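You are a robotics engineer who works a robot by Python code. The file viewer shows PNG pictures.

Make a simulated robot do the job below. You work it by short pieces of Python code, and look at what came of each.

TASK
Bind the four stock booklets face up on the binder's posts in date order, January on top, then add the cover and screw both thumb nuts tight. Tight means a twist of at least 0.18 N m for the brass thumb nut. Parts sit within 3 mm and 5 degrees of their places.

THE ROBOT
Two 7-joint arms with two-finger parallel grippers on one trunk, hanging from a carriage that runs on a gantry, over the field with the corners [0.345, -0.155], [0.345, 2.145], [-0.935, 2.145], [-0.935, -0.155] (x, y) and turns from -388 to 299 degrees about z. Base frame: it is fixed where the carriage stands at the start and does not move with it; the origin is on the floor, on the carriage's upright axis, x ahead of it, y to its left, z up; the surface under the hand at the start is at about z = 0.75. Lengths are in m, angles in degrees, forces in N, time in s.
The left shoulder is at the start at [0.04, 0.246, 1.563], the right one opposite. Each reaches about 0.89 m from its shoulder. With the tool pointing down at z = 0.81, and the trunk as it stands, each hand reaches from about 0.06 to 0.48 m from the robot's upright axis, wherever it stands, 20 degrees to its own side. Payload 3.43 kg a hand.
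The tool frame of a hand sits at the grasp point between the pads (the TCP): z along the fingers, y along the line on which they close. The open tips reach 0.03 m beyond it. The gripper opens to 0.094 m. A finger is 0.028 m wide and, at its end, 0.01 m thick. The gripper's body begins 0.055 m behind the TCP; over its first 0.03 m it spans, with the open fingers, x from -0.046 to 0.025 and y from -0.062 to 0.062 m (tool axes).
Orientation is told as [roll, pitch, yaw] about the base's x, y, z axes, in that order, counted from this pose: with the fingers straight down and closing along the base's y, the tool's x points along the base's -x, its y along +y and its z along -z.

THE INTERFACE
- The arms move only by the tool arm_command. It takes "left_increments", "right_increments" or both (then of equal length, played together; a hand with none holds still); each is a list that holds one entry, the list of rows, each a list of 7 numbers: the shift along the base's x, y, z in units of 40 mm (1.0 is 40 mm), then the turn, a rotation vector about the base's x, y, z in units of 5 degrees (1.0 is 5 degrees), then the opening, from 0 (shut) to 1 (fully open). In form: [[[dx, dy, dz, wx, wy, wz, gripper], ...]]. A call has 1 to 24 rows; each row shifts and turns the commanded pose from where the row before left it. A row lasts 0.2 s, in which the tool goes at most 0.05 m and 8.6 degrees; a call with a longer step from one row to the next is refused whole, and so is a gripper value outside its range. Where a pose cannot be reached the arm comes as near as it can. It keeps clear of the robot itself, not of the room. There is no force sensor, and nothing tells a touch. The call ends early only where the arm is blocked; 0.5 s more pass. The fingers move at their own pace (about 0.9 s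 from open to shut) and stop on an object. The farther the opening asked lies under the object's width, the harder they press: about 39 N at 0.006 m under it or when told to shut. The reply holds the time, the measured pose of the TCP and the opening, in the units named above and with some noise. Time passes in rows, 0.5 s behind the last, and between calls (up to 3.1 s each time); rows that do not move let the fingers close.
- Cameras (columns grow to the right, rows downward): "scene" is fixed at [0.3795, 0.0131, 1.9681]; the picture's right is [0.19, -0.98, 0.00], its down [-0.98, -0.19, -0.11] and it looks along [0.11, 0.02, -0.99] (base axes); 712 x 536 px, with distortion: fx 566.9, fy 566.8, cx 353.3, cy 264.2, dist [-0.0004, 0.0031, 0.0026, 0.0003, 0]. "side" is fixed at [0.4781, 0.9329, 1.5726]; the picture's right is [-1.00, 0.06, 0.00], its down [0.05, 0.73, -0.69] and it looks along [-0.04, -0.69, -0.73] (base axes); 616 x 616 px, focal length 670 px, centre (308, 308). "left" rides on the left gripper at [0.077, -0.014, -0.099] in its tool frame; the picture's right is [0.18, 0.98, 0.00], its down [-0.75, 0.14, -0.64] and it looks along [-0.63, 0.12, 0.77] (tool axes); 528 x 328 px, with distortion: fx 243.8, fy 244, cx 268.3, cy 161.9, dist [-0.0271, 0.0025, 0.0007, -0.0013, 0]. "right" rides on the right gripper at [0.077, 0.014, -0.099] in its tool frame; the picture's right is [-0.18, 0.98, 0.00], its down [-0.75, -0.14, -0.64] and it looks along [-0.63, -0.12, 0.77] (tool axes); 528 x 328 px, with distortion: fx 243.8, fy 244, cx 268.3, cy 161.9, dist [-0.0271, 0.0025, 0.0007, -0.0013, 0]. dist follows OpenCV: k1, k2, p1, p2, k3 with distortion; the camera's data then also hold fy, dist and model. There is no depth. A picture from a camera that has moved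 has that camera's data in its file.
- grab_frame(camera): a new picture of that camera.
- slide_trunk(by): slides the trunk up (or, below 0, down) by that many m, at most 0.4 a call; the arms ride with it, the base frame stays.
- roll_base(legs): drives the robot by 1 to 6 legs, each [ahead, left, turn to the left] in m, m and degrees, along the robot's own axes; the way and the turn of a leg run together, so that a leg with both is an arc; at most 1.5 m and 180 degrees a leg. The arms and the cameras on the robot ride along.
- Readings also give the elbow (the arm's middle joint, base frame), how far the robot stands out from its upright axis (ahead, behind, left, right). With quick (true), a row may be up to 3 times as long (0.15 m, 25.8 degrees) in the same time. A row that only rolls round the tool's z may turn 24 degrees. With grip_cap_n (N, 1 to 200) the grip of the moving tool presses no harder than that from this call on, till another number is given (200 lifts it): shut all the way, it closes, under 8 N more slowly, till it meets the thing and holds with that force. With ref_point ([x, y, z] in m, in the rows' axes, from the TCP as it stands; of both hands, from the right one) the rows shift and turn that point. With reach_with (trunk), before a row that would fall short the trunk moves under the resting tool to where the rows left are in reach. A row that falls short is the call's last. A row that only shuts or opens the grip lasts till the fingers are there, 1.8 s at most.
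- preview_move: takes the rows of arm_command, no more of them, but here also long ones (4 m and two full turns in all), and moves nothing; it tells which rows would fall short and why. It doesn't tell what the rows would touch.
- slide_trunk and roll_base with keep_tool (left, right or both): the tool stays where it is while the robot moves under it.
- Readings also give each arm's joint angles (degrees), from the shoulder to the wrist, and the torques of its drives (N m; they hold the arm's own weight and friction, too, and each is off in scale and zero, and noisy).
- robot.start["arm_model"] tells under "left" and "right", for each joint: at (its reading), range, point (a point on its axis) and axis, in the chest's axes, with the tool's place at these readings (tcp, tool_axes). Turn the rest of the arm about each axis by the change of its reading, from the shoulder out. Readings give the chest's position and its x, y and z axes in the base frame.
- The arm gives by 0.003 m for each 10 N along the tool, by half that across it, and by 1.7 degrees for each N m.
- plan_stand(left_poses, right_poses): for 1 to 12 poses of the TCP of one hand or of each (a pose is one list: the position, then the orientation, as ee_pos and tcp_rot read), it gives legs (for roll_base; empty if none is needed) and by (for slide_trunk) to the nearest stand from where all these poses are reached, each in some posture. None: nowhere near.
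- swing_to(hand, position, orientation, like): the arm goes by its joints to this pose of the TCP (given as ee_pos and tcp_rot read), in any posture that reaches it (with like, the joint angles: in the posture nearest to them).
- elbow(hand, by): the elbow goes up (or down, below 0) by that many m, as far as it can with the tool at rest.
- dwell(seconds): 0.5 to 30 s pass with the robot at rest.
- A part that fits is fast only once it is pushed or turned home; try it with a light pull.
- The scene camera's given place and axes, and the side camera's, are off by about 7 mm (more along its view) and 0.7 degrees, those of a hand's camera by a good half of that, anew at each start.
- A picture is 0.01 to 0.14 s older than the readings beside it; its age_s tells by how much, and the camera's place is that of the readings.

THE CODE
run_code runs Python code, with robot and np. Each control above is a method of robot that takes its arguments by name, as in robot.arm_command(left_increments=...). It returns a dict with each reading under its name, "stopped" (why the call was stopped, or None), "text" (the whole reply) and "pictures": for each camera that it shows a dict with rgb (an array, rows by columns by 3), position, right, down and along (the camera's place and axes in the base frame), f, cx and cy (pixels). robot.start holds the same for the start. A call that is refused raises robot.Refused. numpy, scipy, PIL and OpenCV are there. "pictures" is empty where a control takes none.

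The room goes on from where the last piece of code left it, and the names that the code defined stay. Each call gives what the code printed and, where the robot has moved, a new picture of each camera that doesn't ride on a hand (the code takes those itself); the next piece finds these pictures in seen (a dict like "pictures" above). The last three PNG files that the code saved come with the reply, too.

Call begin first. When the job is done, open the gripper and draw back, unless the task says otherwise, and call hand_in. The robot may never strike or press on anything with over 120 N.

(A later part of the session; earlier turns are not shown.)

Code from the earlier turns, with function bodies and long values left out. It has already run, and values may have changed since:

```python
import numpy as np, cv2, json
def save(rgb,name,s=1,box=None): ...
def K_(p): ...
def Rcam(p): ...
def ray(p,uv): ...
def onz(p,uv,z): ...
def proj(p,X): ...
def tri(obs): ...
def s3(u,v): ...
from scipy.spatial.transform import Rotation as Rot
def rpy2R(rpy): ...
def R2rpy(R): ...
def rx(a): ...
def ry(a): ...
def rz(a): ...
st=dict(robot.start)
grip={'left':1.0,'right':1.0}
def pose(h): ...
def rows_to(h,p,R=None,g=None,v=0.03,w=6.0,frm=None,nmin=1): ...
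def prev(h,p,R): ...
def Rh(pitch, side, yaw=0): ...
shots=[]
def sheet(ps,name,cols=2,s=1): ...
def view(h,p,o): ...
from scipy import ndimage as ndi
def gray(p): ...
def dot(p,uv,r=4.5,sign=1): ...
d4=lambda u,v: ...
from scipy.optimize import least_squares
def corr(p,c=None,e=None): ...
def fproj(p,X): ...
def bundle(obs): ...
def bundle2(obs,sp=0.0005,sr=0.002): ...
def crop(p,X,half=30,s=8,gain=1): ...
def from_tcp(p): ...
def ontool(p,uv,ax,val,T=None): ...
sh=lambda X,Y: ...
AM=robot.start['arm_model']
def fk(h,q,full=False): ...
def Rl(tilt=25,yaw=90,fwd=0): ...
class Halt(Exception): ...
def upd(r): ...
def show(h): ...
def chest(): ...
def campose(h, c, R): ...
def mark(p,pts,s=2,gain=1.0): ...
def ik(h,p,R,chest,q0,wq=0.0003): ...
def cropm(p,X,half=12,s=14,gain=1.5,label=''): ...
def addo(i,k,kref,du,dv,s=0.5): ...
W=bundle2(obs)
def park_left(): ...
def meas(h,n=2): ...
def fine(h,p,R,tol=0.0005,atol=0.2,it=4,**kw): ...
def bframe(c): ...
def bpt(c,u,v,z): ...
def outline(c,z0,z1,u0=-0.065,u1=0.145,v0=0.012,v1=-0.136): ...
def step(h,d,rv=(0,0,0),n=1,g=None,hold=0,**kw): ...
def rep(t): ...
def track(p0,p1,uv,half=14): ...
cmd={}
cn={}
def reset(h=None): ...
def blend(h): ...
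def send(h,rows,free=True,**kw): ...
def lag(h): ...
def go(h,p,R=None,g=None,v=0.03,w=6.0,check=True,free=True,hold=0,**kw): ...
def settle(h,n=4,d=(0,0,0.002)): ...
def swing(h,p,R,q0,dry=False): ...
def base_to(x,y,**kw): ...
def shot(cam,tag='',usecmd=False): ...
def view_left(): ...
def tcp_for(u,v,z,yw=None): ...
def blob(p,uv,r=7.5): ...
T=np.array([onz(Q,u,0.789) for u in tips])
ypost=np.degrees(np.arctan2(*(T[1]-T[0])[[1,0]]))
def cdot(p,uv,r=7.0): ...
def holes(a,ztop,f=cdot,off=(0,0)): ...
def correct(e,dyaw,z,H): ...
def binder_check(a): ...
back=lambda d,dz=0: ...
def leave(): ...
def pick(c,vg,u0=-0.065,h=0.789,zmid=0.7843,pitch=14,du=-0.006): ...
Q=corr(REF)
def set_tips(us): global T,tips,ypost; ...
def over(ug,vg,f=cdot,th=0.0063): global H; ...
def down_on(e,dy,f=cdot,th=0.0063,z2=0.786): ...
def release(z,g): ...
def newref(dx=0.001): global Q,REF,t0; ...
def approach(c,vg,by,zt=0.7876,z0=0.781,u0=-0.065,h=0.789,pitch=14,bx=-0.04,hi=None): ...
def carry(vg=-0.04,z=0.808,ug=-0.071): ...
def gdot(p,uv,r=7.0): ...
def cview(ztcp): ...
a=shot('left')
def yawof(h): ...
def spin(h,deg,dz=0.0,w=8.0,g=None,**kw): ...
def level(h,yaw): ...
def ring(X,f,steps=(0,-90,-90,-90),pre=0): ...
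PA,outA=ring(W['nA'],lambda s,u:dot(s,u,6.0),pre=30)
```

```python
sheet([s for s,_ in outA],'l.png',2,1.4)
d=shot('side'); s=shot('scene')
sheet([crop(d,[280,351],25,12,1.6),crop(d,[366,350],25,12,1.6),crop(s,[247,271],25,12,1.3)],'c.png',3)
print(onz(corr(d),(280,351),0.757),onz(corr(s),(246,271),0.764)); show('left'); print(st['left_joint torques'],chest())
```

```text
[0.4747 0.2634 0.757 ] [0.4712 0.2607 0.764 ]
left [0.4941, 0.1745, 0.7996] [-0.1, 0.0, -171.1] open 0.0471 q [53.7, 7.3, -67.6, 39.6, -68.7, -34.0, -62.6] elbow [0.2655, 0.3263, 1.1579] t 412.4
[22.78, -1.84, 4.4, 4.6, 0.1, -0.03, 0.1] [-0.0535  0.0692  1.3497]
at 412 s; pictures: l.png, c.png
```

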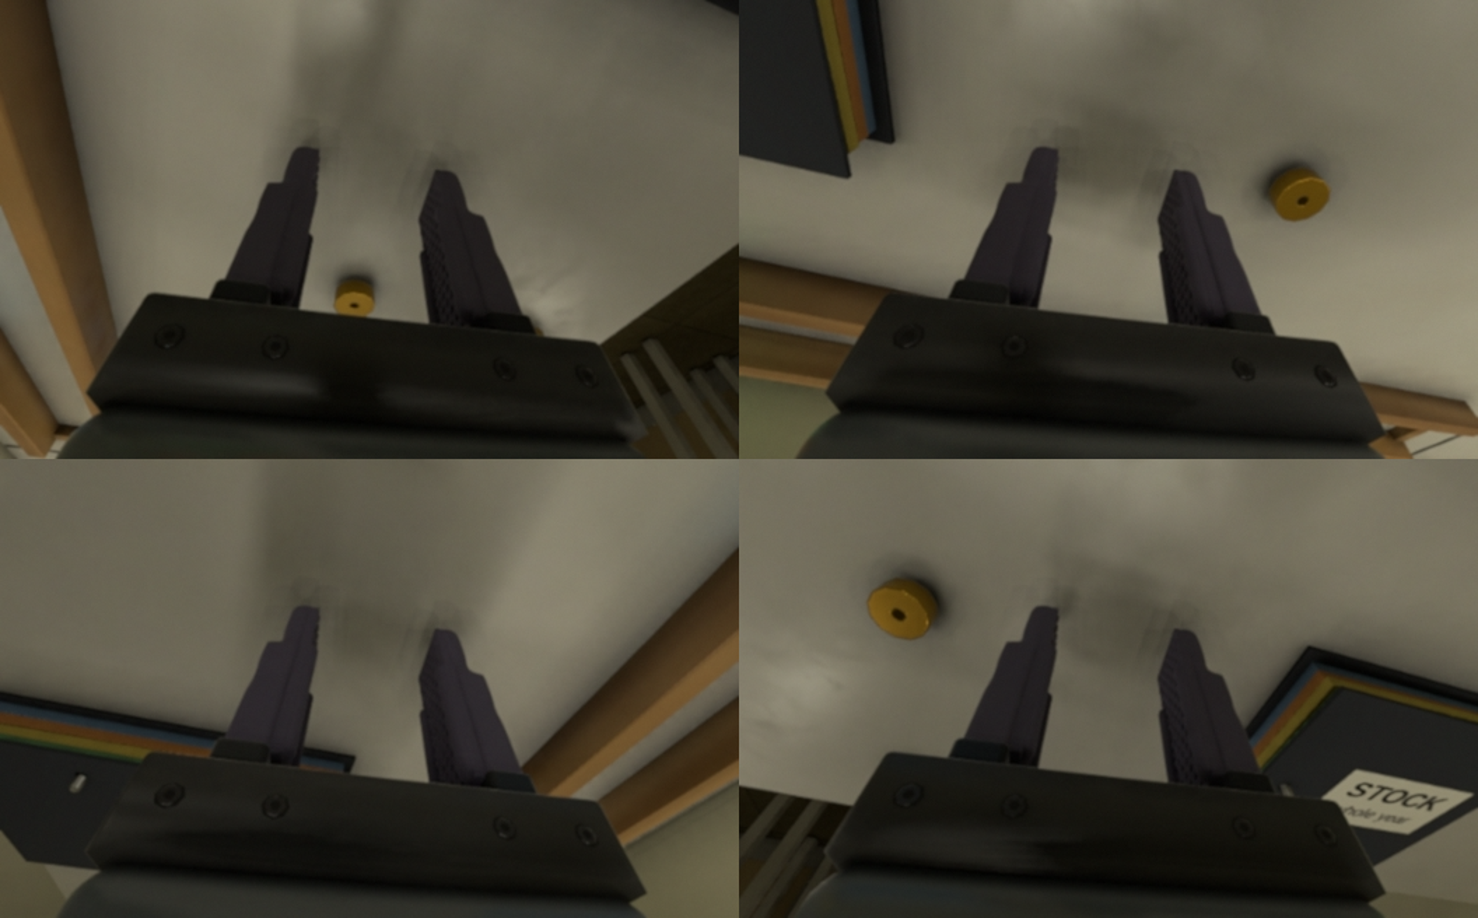

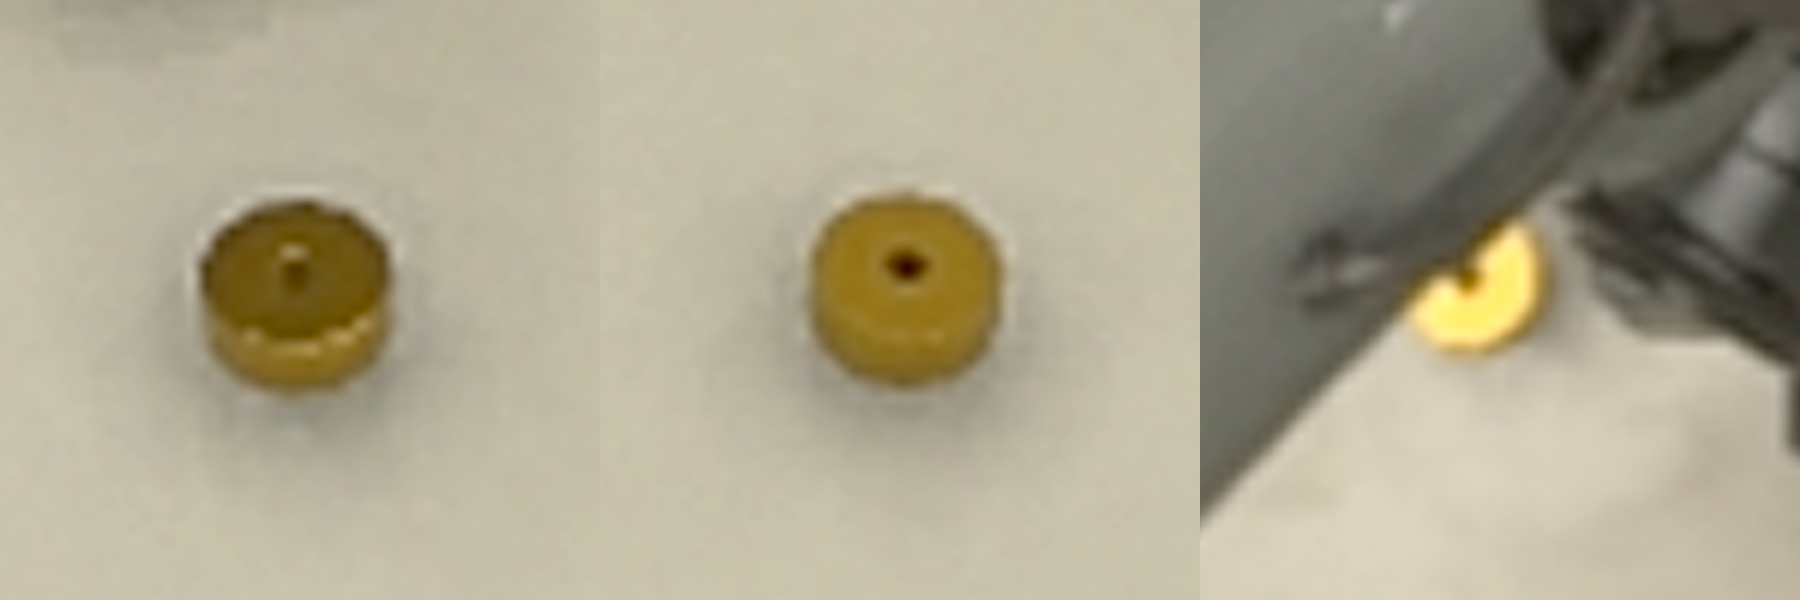

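```python
ob=[(corr(outA[0][0]),dot(outA[0][0],sh(354,305),3)),(corr(outA[1][0]),dot(outA[1][0],sh(1302,201))),(corr(outA[3][0]),dot(outA[3][0],sh(898,614)))]
PA,res=tri(ob); print(PA,res)
go('left',cmd['left'][0]+[0,0,0.04]); spin('left',240); show('left')
go('left',[PA[0],PA[1],0.84],rpy2R([0,0,69])); settle('left',4); show('left')
s=shot('left',usecmd=True); uv=dot(s,fproj(corr(s),PA)[0]); print(onz(corr(s),uv,0.7642)); save(mark(s,[PA],2),'l.png')
```

```text
[0.4754 0.2636 0.7652] [array([-0.3,  0.3]), array([ 0.2, -0.3]), array([0.5, 0. ])]
left [0.4945, 0.1741, 0.8399] [0.0, 0.3, 69.3] open 0.0471 q [29.9, -3.2, -8.9, 58.5, -54.7, -87.7, 133.5] elbow [0.1848, 0.2908, 1.0724] t 420.3
left [0.4745, 0.263, 0.8401] [0.1, 0.2, 69.1] open 0.0471 q [23.9, -0.5, 4.6, 67.2, -63.7, -92.5, 129.0] elbow [0.153, 0.3116, 1.0529] t 423.4
[0.4754 0.2654 0.7642]
at 423 s; pictures: scene, side, l.png
```

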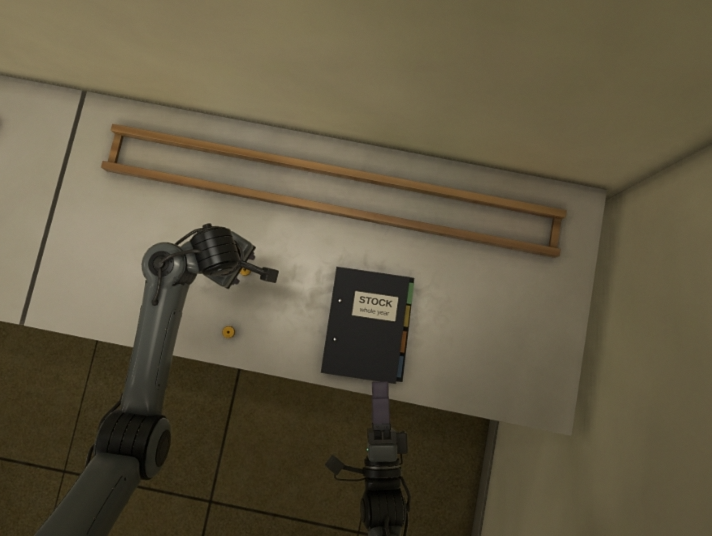

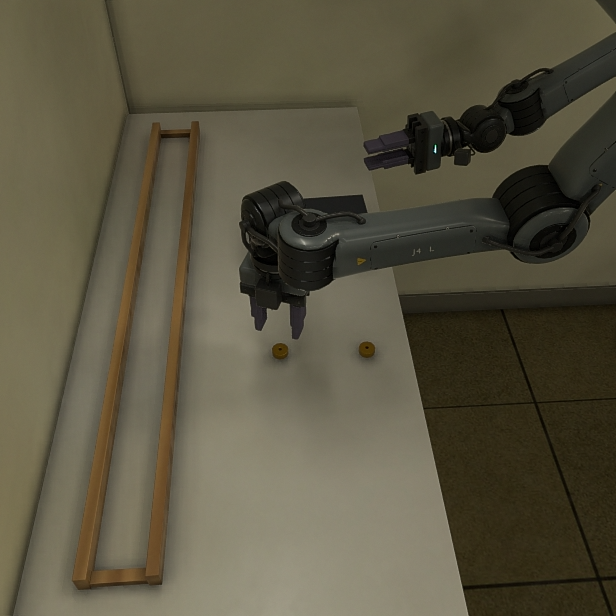

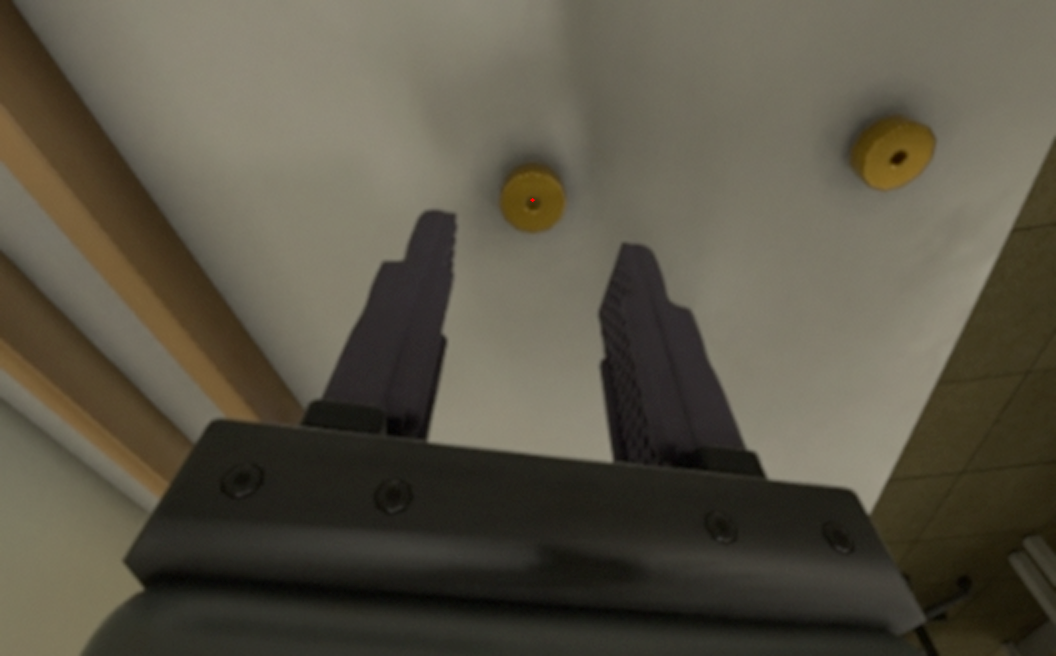

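```python
go('left',[PA[0],PA[1],0.88]); 
q,e=ik('left',cmd['left'][0],rpy2R([0,0,69]),chest(),[15,2,0,80,0,-95,65],wq=0.001); print(q)
def ik5(h,p,R,j5):
    q0=np.array(st[h+'_joint angles'],float); q0[6]+=q0[4]-j5; q0[4]=j5; rg=np.array(AM[h]['range']); q0=np.clip(q0,rg[:,0]+3.1,rg[:,1]-3.1)
    f=lambda q:np.r_[(fk(h,q)[0]+chest()-p)*10,Rot.from_matrix(fk(h,q)[1]@R.T).as_rotvec()*2,(q[4]-j5)*0.001]
    s=least_squares(f,q0,bounds=(rg[:,0]+3,rg[:,1]-3)); return s.x,np.linalg.norm(s.fun[:6])
q,e=ik5('left',cmd['left'][0],rpy2R([0,0,69]),0); print(q,e)
upd(robot.swing_to(hand='left',position=[float(x) for x in cmd['left'][0]],orientation=[0.,0.,69.],like=[float(x) for x in q])); cmd['left']=(cmd['left'][0],rpy2R([0,0,69])); cn['left']=3; show('left')
spin('left',-80,w=20); show('left'); spin('left',80,w=20); show('left')
```

```text
[  17.4419   -0.843    -8.7112   82.6382   10.1455 -100.1637   67.5822]
[  17.1744   -1.7513   -5.6514   82.8444   -0.     -100.1036   74.9228] 1.0990444441843638e-10
left [0.4751, 0.2623, 0.8807] [0.0, -0.1, 68.9] open 0.0471 q [17.1, -2.1, -4.4, 83.2, -3.9, -100.6, 77.8] elbow [0.1158, 0.3022, 1.0369] t 426.4
left [0.4758, 0.2633, 0.8797] [-0.1, 0.1, -11.4] open 0.0471 q [19.2, -5.2, 5.7, 80.3, -37.3, -101.4, 21.8] elbow [0.1255, 0.2838, 1.0437] t 427.6
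left [0.4755, 0.2635, 0.8795] [-0.1, 0.1, 69.4] open 0.0471 q [17.0, -1.7, -5.7, 83.3, 0.8, -100.3, 74.7] elbow [0.117, 0.2995, 1.0334] t 428.8
at 429 s; pictures: scene, side
```

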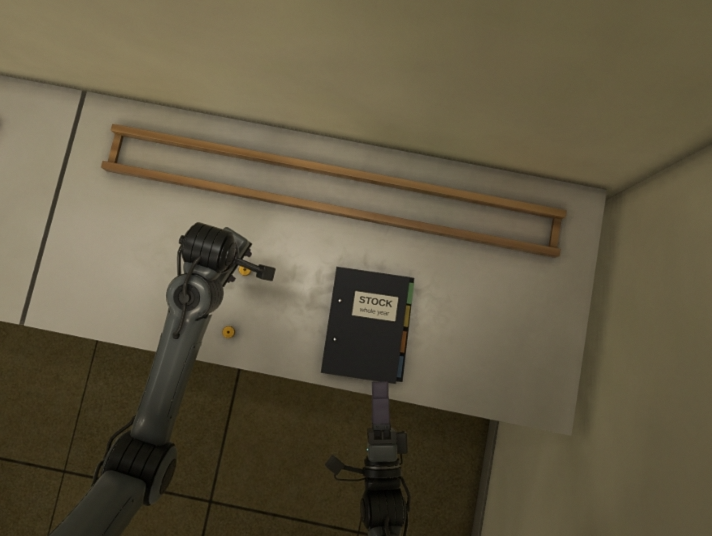

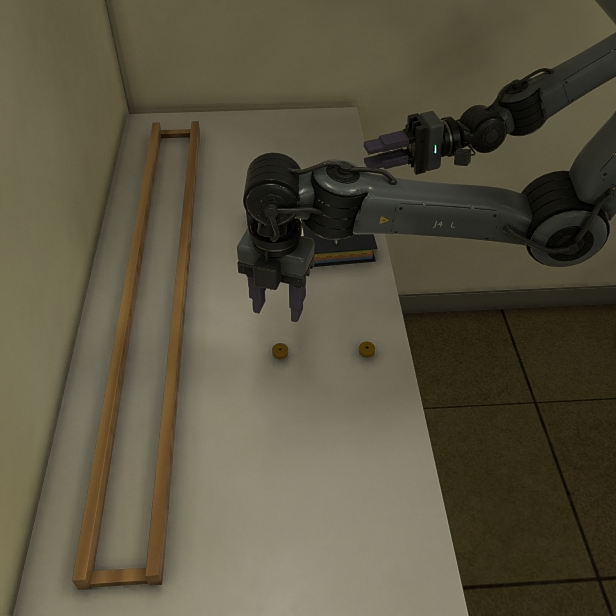

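```python
go('left',[PA[0],PA[1]+0.001,0.83],rpy2R([0,0,69])); s=shot('left',usecmd=True); print(onz(corr(s),dot(s,fproj(corr(s),PA)[0]),0.7642))
go('left',[PA[0],PA[1]+0.001,0.805],v=0.008)
PA,outA=ring(PA,lambda s,u:dot(s,u,6.5),pre=90)
```

```text
[0.4745 0.2652 0.7642]
159 [21.0, -6.8, -8.2, 65.0, 47.2, -85.3, 122.0] (array([-0.1, -0.1, -0.7]), array([ 0.2,  0.1, -0.1])) [264.75 124.42]
69 [17.2, -2.0, -6.5, 71.2, 6.5, -88.3, 69.4] (array([ 0.4,  0.2, -0.5]), array([ 0.4, -0.1, -0. ])) [267.75 123.49]
-21 [20.6, 1.7, -2.2, 66.7, -40.1, -86.5, 20.9] (array([-1. ,  0.5, -1.2]), array([ 0.2, -0. ,  0.2])) [265.73 123.46]
-111 [31.4, 11.3, -19.0, 55.9, -71.4, -69.8, -29.3] (array([-0.2, -0.6,  1.1]), array([-0.1, -0.3,  0.1])) [264.83 122.09]
point [0.4748 0.2652 0.7653] from axis mm [ -0.55   0.63 -39.68] [array([ 0.6, -0.2]), array([-0.8,  0.4]), array([ 0.9, -0.9]), array([-0.2,  0.7])]
at 444 s; pictures: scene, side, c.png
```

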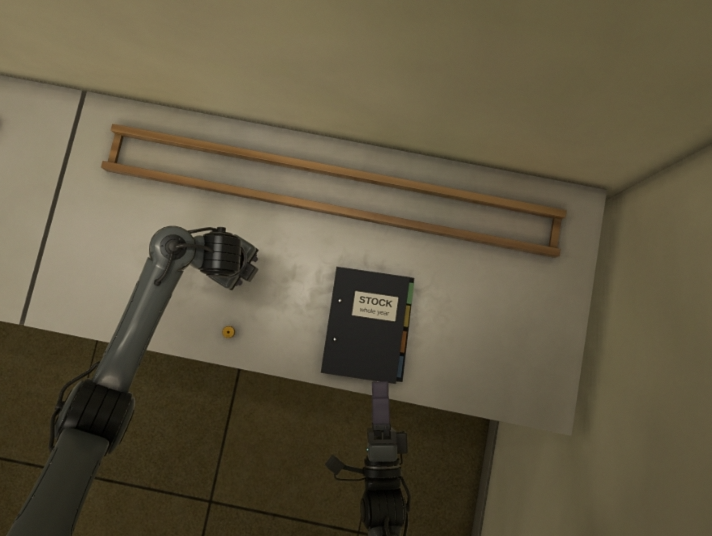

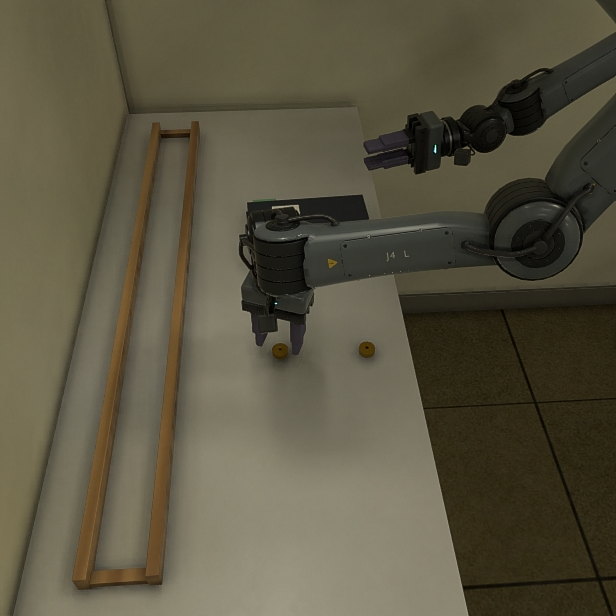

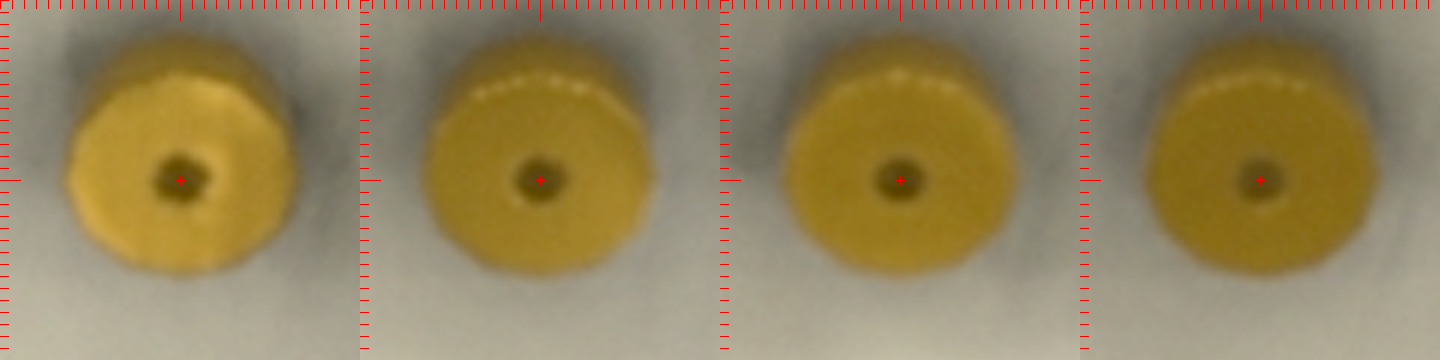

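```python
def flats(out,P):
    acc=0
    for s,uv in out:
        q=corr(s); I=np.asarray(s['rgb']).astype(float); ch=(I[...,0]-I[...,2])/(I.sum(2)+1)
        c0=onz(q,uv,P[2]); away=np.degrees(np.arctan2(*(c0-q['position'])[[1,0]]))
        A=np.radians(away+np.arange(-90,90,2.)); rr=np.arange(0.009,0.017,0.0001); Rr=[]
        for t in A:
            u=fproj(q,c0+np.outer(rr,[np.cos(t),np.sin(t),0])); v=ndi.map_coordinates(ch,[u[:,1],u[:,0]],order=1)
            w=np.clip((v-v[-10:].mean())/(v[:10].mean()-v[-10:].mean()),0,1); Rr.append(rr[0]+w.sum()*0.0001)
        M=np.stack([np.ones_like(A),np.cos(A),np.sin(A),np.cos(12*A),np.sin(12*A)],1); k=np.linalg.lstsq(M,np.array(Rr),rcond=None)[0]
        z=k[3]+1j*k[4]; acc+=z; print('r',k[0].round(4),'amp',abs(z).round(5),'vertex at',(np.degrees(np.angle(z))/12%30).round(1))
    return (np.degrees(np.angle(acc))/12+15)%30
fl=flats(outA,PA); yg=60+fl; print('grip yaw',yg)
spin('left',yg-yawof('left') if yg-yawof('left')>0 else 360+yg-yawof('left')); show('left')
go('left',[PA[0],PA[1],0.795],rpy2R([0,0,yg]),v=0.005,free=False); upd(robot.dwell(seconds=0.5))
def nut_in_tool(ztool,r=7.0):
    s=shot('left',usecmd=True); t,R=s['tcp']; uv=dot(s,fproj(corr(s),t+R@[0,0,ztool])[0],r); X=ontool(s,uv,2,ztool); print('nut in tool mm',(X*1e3).round(2),uv.round(2)); return X,s,uv
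X,s,uv=nut_in_tool(0.795-0.7653); save(mark(s,[],2),'l.png'); print(lag('left'))
```

```text
r 0.0124 amp 0.00011 vertex at 21.3
r 0.0123 amp 0.00011 vertex at 20.6
r 0.0124 amp 0.00011 vertex at 20.8
r 0.0122 amp 0.0001 vertex at 21.4
grip yaw 66.02001956318387
left [0.4755, 0.2638, 0.8061] [-0.1, -0.1, 66.0] open 0.0471 q [17.1, -1.8, -5.7, 71.2, 1.8, -88.2, 70.4] elbow [0.1161, 0.2982, 1.0379] t 448.9
nut in tool mm [ 1.08  0.18 29.7 ] [266.44 130.4 ]
(array([0.2, 0.4, 0.7]), array([ 0. , -0.2, -0.3]))
at 450 s; pictures: scene, side, l.png
```

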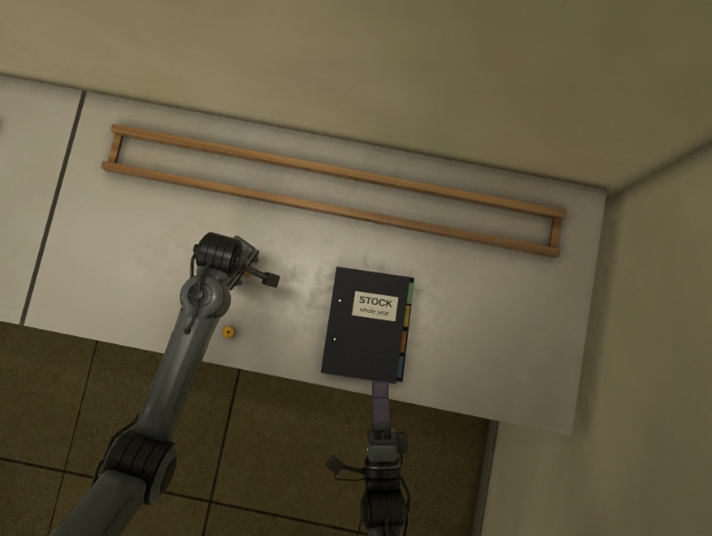

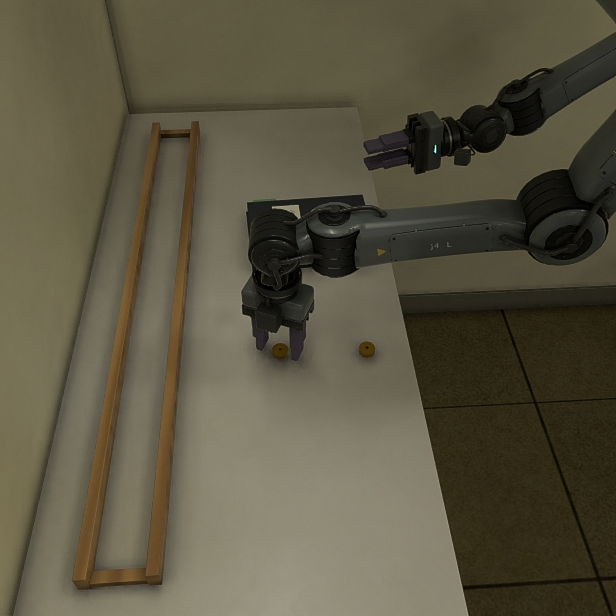

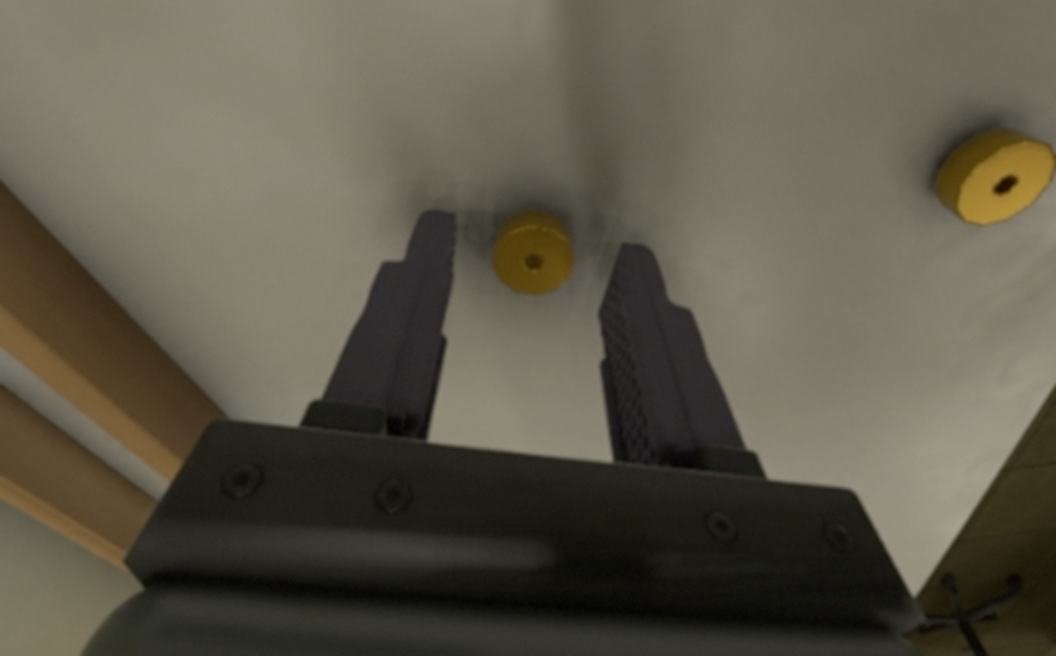

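```python
p,R=cmd['left']; p=p+R@[0.0006,0.0001,0]; p[2]=0.7825
go('left',p,R,v=0.004,free=False); upd(robot.dwell(seconds=0.5)); print(lag('left'))
X,s0,uv0=nut_in_tool(0.7825-0.7653)
assert np.hypot(X[0],X[1])<0.002
step('left',(0,0,0),g=0.0,hold=3,grip_cap_n=30); print(st['left_opening'],lag('left'))
X,s1,uv1=nut_in_tool(0.7825-0.7653)
go('left',p+[0,0,0.02],v=0.006); go('left',p+[0,0,0.075],v=0.02); print(st['left_opening'])
X,s2,uv2=nut_in_tool(0.7825-0.7653)
sheet([cropm(s,uv0,40,6) for s in(s0,s1,s2)],'c.png',3)
```

```text
(array([-0.8, -0.2,  0.3]), array([ 0. , -0.2, -0.3]))
nut in tool mm [ 0.34 -0.46 17.2 ] [265.05 143.05]
0.0242 (array([-0.8, -0.1,  0.3]), array([ 0. , -0.2, -0.3]))
nut in tool mm [ 0.39  0.01 17.2 ] [265.86 143.11]
0.0242
nut in tool mm [ 0.53 -0.02 17.2 ] [265.86 142.89]
at 456 s; pictures: scene, side, c.png
```

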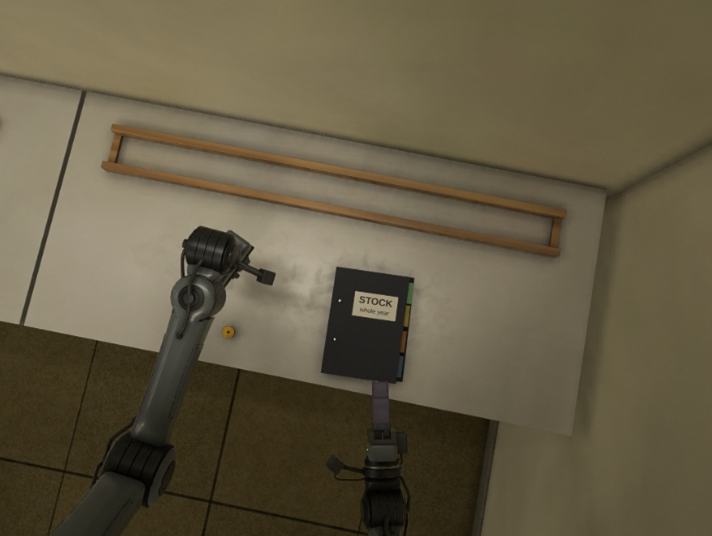

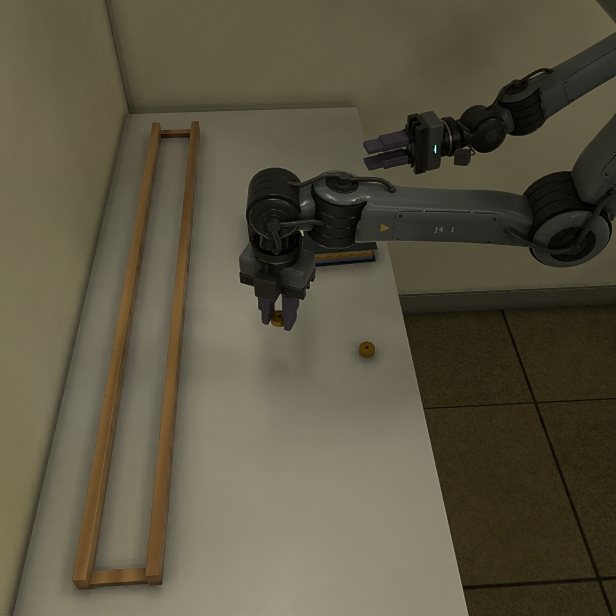

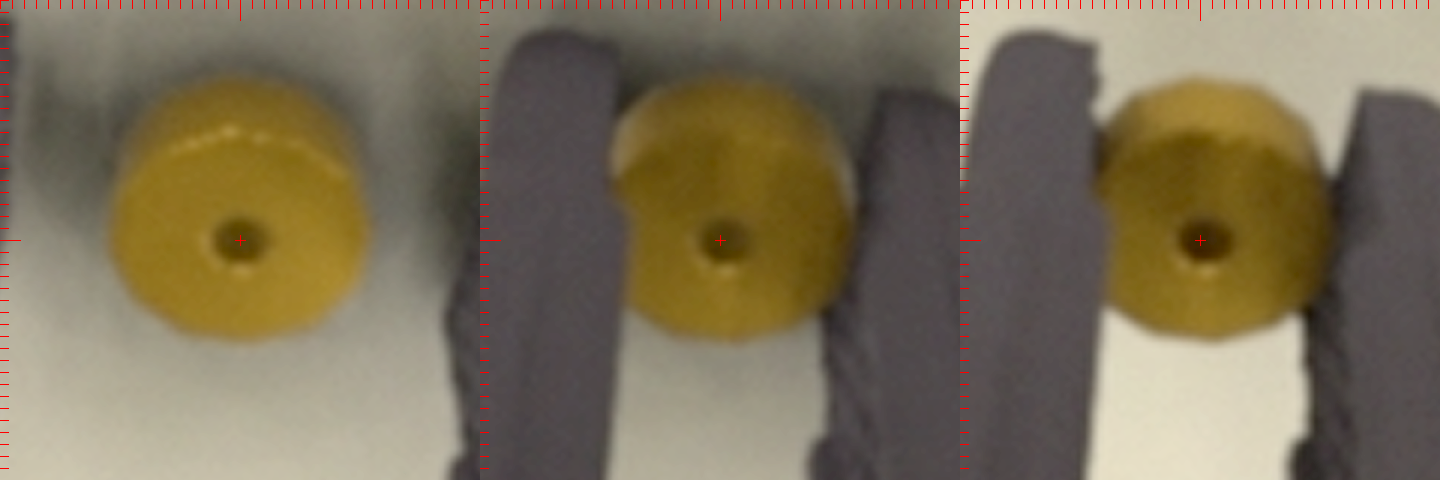

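```python
NUTX=X.copy()
for nm,pic,pp,z in[('cover',[s for s in shots if s['cam']=='left' and s['id']<outA[0][0]['id']-6][-1],None,0.784)]: pass
qa=corr(a)
c1=onz(qa,((1088-792)/1.5,(1086-984)/1.5),0.784); c2=onz(qa,((1549-792)/1.5,(1156-984)/1.5),0.784)
print('cover corners',c1,c2,np.degrees(np.arctan2(*(c1-c2)[[1,0]])),'posts',ypost)
g1=onz(Q,(411/2,123/2),0.781); g2=onz(Q,(994/2,207/2),0.781); print('green',g1,g2,np.degrees(np.arctan2(*(g1-g2)[[1,0]])))
Rp=Rh(10,1,ypost); pp=tcp_for(-0.080,-0.036,0.83); print(pp,prev('right',pp,Rp))
go('right',pp+[-0.005,0,0.03],Rp,g=0.0); go('right',pp,Rp,v=0.015); settle('right',4); pp[2]=0.805; go('right',pp,Rp,v=0.006); show('right')
b=shot('right',usecmd=True); save(mark(b,[[t[0],t[1],0.7938] for t in T],2,1.5),'r.png')
```

```text
cover corners [0.5157 0.0724 0.784 ] [0.2942 0.0616 0.784 ] 2.789651889371304 posts 3.645070874657162
green [0.51   0.0667 0.781 ] [0.3003 0.0561 0.781 ] 2.8929610926781937
[0.2896 0.006  0.83  ] every row is in reach
right [0.2894, 0.0068, 0.8049] [79.9, 0.0, -86.3] open 0.0003 q [-31.4, -7.0, -22.0, 85.9, 15.7, 24.5, 81.6] elbow [-0.1621, -0.1237, 1.0498] t 462.2
at 462 s; pictures: scene, side, r.png
```

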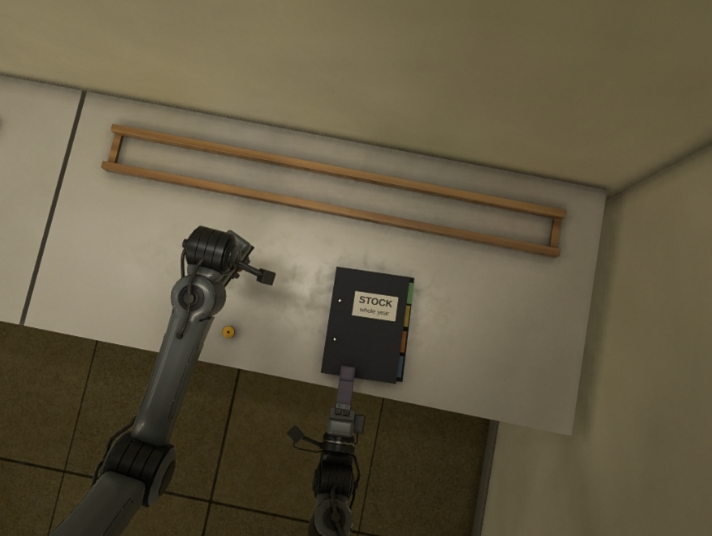

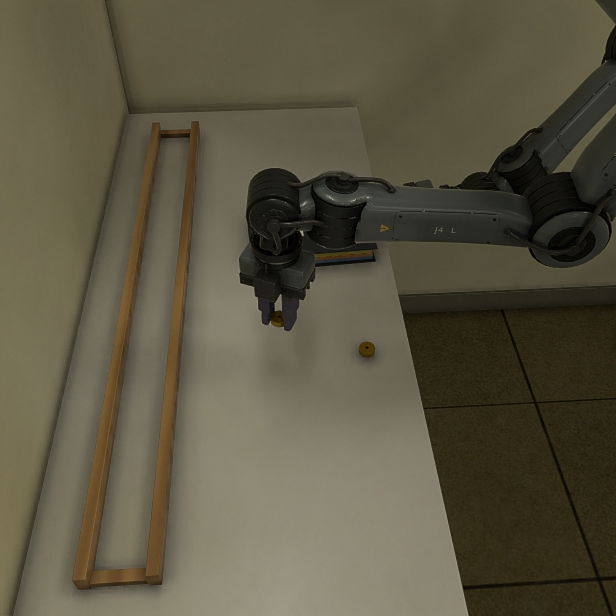

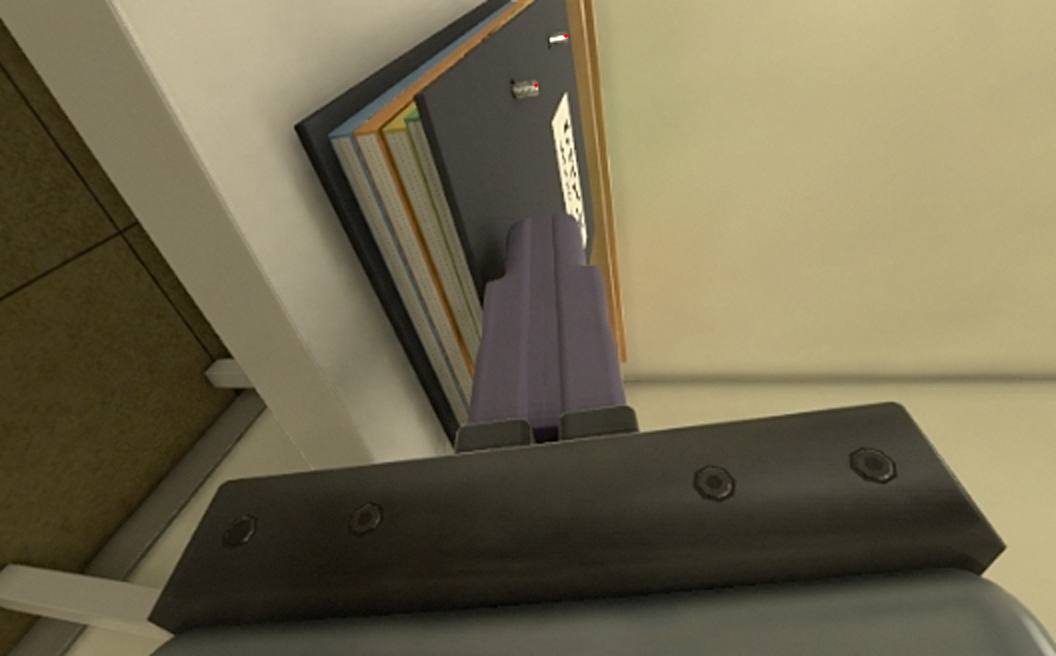

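```python
b0=shot('right'); uvp=np.array([263.,44.])
for z in(0.802,0.800,0.7985,0.797,0.7955):
    pp[2]=z; go('right',pp,Rp,free=False,check=False); upd(robot.dwell(seconds=0.5)); b=shot('right')
    print(z,lag('right'),(track(b0,b,uvp,7)-uvp).round(2),st['right_joint torques'])
```

```text
0.802 (array([-0.4,  1.7,  0. ]), array([-0. ,  0.1,  0.1])) [ 3.92 -0.66] [0.12, -8.34, -3.09, 6.63, -0.06, 1.18, 0.03]
0.8 (array([ 0.1,  0.9, -0.1]), array([-0. ,  0.1,  0.1])) [ 6.3  -0.65] [-0.09, -8.1, -3.1, 6.47, -0.1, 1.19, 0.08]
0.7985 (array([-0.8, -1.3, -0.2]), array([ 0.2, -0.1,  0.2])) [ 7.   -0.77] [0.27, -7.79, -3.08, 4.9, 0.0, 0.75, 0.06]
0.797 (array([-0.8, -1.3,  0.9]), array([ 0.1, -0.5,  0.3])) [ 6.9  -0.76] [-0.14, -7.21, -2.59, 5.29, 0.01, 0.21, 0.15]
0.7955 (array([-0.1, -0.1,  3. ]), array([ 0.1, -0.7,  0.1])) [ 7.53 -0.8 ] [-0.96, -6.66, -2.0, 3.36, 0.16, -0.89, 0.04]
at 467 s; pictures: scene, side
```

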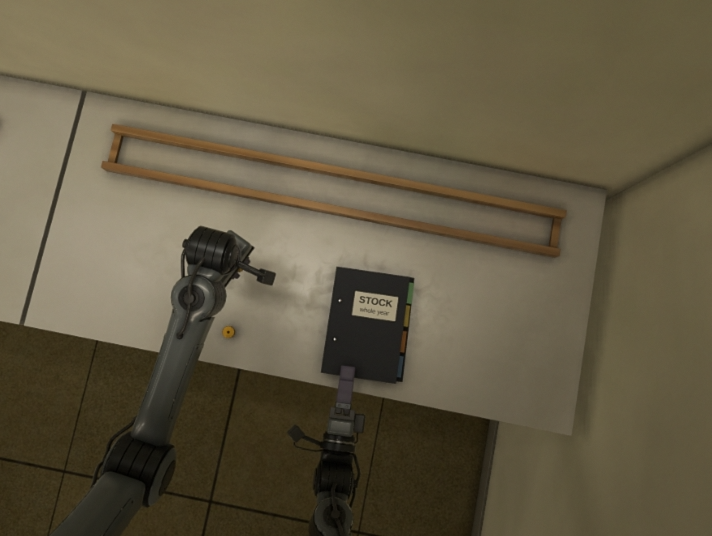

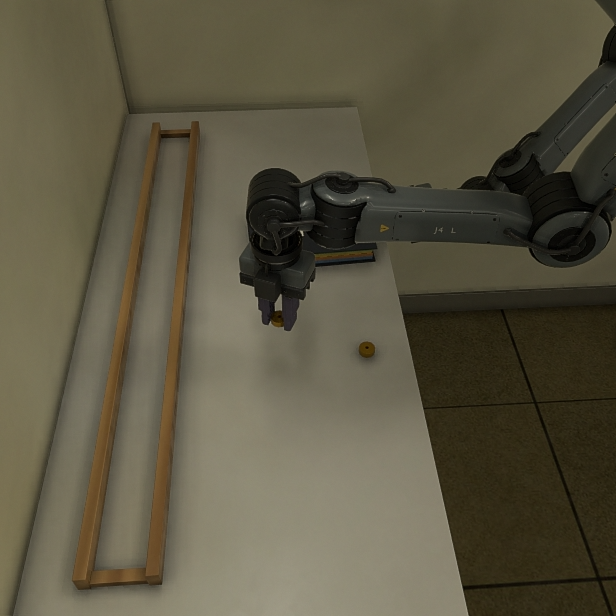

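```python
ZN=0.0325
go('left',[T[1][0],T[1][1]+0.05,0.86],v=0.025); go('left',[T[1][0],T[1][1],0.857],v=0.012); show('left')
s=shot('left',usecmd=True); save(mark(s,[[T[1][0],T[1][1],0.7948]],2,1.3),'l.png'); b=shot('right'); save(mark(b,[],2,1.3),'r.png')
print(st['right_joint torques'],lag('right'))
```

```text
left [0.447, 0.0516, 0.8579] [-0.1, -0.1, 65.8] open 0.0242 q [22.5, -11.6, -22.8, 68.1, -23.8, -93.5, 115.2] elbow [0.1395, 0.2349, 1.0591] t 471.2
[-1.09, -6.06, -1.96, 3.68, 0.06, -0.93, 0.1] (array([ 0.4, -0. ,  3. ]), array([ 0.1, -0.7,  0.1]))
at 471 s; pictures: scene, side, l.png, r.png
```

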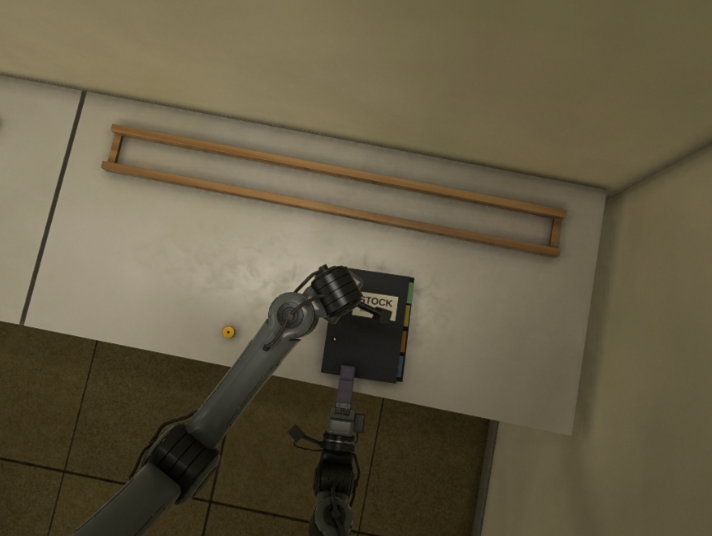

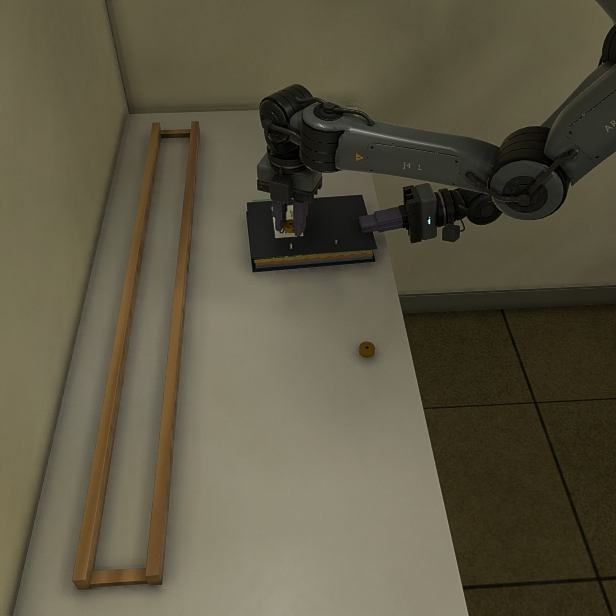

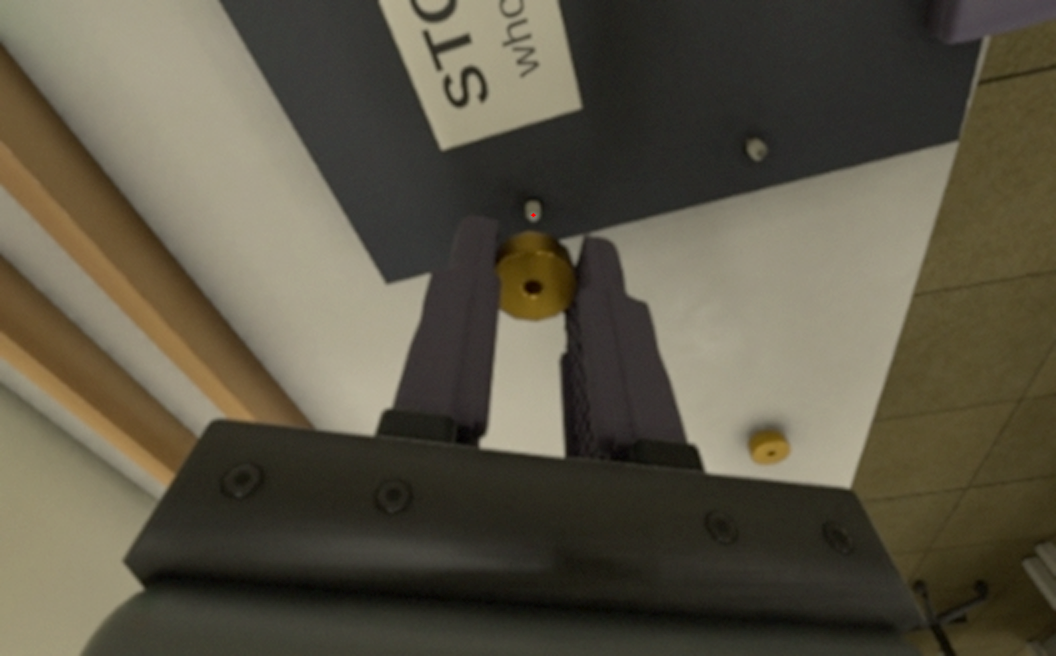

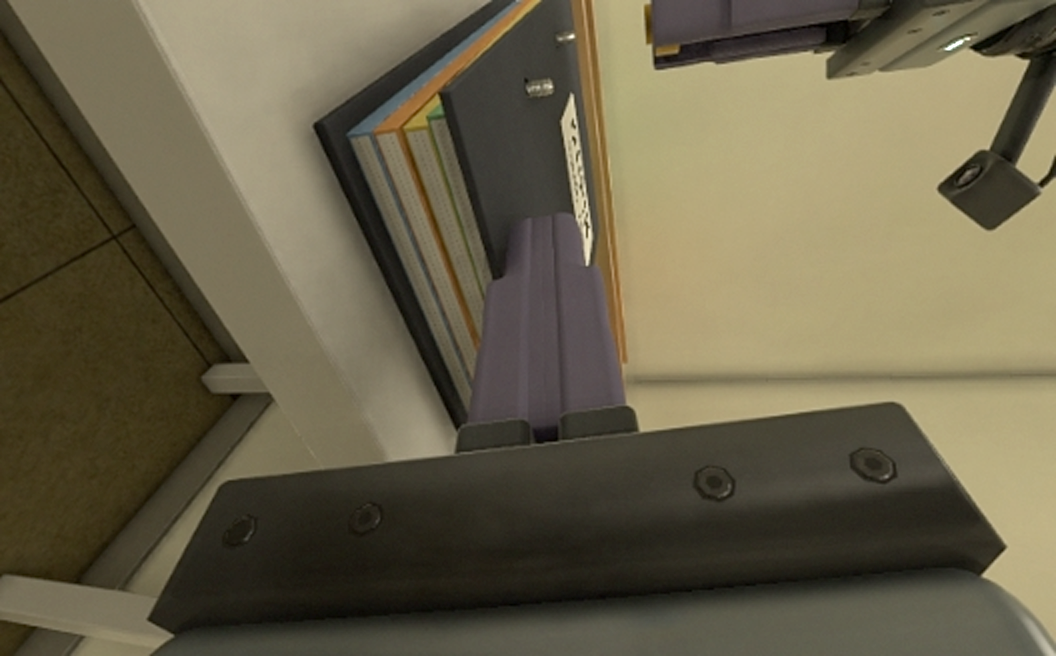

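```python
def pblob(p,uv): return blob(p,uv,7.0)
PP,outP=ring(np.array([T[1][0],T[1][1],0.790]),pblob,steps=(0,-60,-60,-60),pre=54)
sheet([cropm(s,uv,14,13,2.0) for s,uv in outP],'c.png',4); print(st['right_joint torques'],lag('right'))
for s,uv in outP: print(round(R2rpy(s['tcp'][1])[2]),(ontool(s,uv,2,s['tcp'][0][2]-PP[2])*1e3).round(2))
```

```text
120 [22.2, -11.7, -23.4, 68.5, -19.9, -93.7, 165.8] (array([-0.1, -0.3, -1.1]), array([-0.3,  0.2, -0.1])) [264.68 105.01]
60 [25.4, -11.9, -19.3, 64.0, -44.3, -92.6, 126.7] (array([ 0.1,  1. , -0.9]), array([-0. ,  0.2, -0.1])) [265.15 105.39]
0 [33.2, -10.3, -21.9, 54.5, -69.7, -86.2, 93.4] (array([ 0.3, -0.3, -0.2]), array([ 0.2, -0.3, -0.2])) [266.74 104.63]
-60 [34.0, -10.0, -22.7, 53.6, -71.8, -85.0, 36.2] (array([-0.5, -0.8,  0.9]), array([-0. , -0.3,  0.1])) [267.87 104.92]
point [0.4478 0.0526 0.7909] from axis mm [  0.73   0.57 -66.22] [array([-0.2, -0.3]), array([0. , 0.3]), array([-0.2,  0.6]), array([-0.8, -0.6])]
[-2.02, -6.57, -2.32, 3.98, 0.15, -0.87, 0.09] (array([1.5, 1.3, 2.6]), array([ 0.2, -0.8,  0.1]))
120 [-0.48 -0.94 66.22]
60 [-0.72 -0.54 66.22]
0 [ 0.09  0.49 66.22]
-60 [ 0.02  1.35 66.22]
at 481 s; pictures: scene, side, c.png
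```

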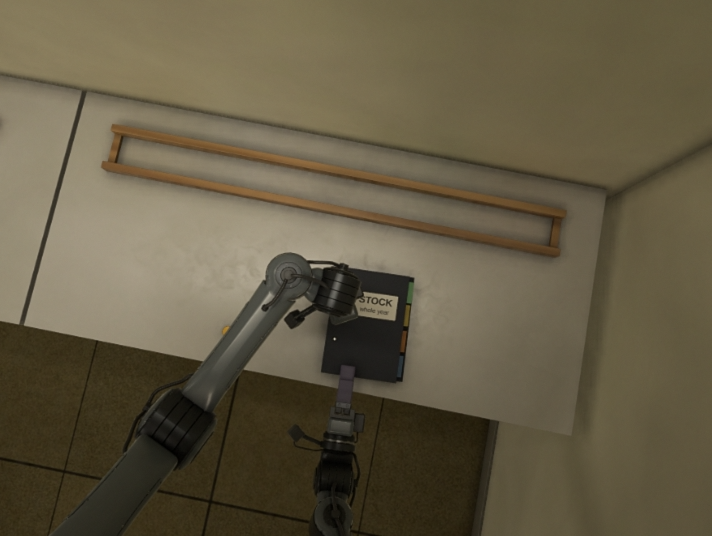

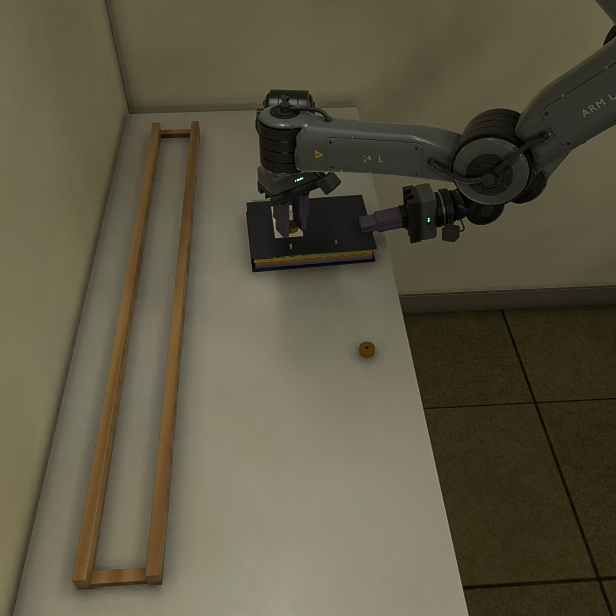

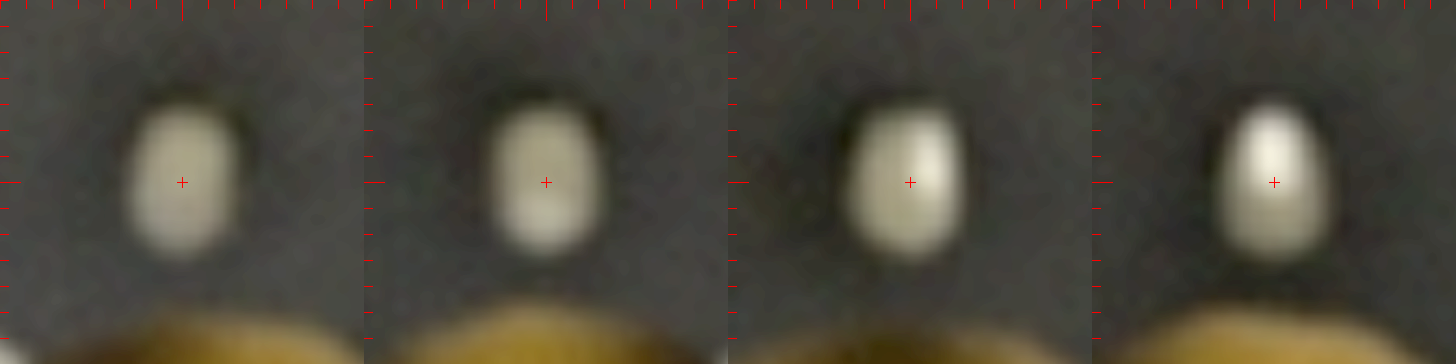

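```python
spin('left',150); show('left')
Rn=rpy2R([0,0,90]); pn=PP-Rn@[0.0004,0,0]
go('left',[pn[0],pn[1],0.862],Rn,free=False); go('left',[pn[0],pn[1],0.857],Rn,free=False); upd(robot.dwell(seconds=0.5))
s=shot('left',usecmd=True); uv=pblob(s,fproj(corr(s),PP)[0]); print('post in tool',(ontool(s,uv,2,0.857-PP[2])*1e3).round(2),lag('left'))
go('left',[pn[0],pn[1],0.830],Rn,v=0.006,free=False); upd(robot.dwell(seconds=0.5)); print(lag('left'))
def side_crop(b,P,half=24,s=10): return crop(b,fproj(corr(b),[P[0],P[1],0.797])[0],half,s,1.6)
b=shot('right'); s=shot('left',usecmd=True)
sheet([side_crop(b,PP),crop(s,[265,135],40,6,1.6)],'c.png',2,1.5)
```

```text
left [0.4475, 0.0524, 0.8566] [-0.1, -0.1, 89.8] open 0.024 q [22.8, -11.7, -22.3, 67.6, -26.1, -93.4, 141.1] elbow [0.1399, 0.2307, 1.0586] t 485.2
post in tool [ 1.18  0.08 66.12] (array([ 1.2, -0.5,  1.3]), array([ 0.1,  0.1, -0.4]))
(array([ 0.5, -0.6,  0.7]), array([ 0.2,  0.1, -0.4]))
at 489 s; pictures: scene, side, c.png
```

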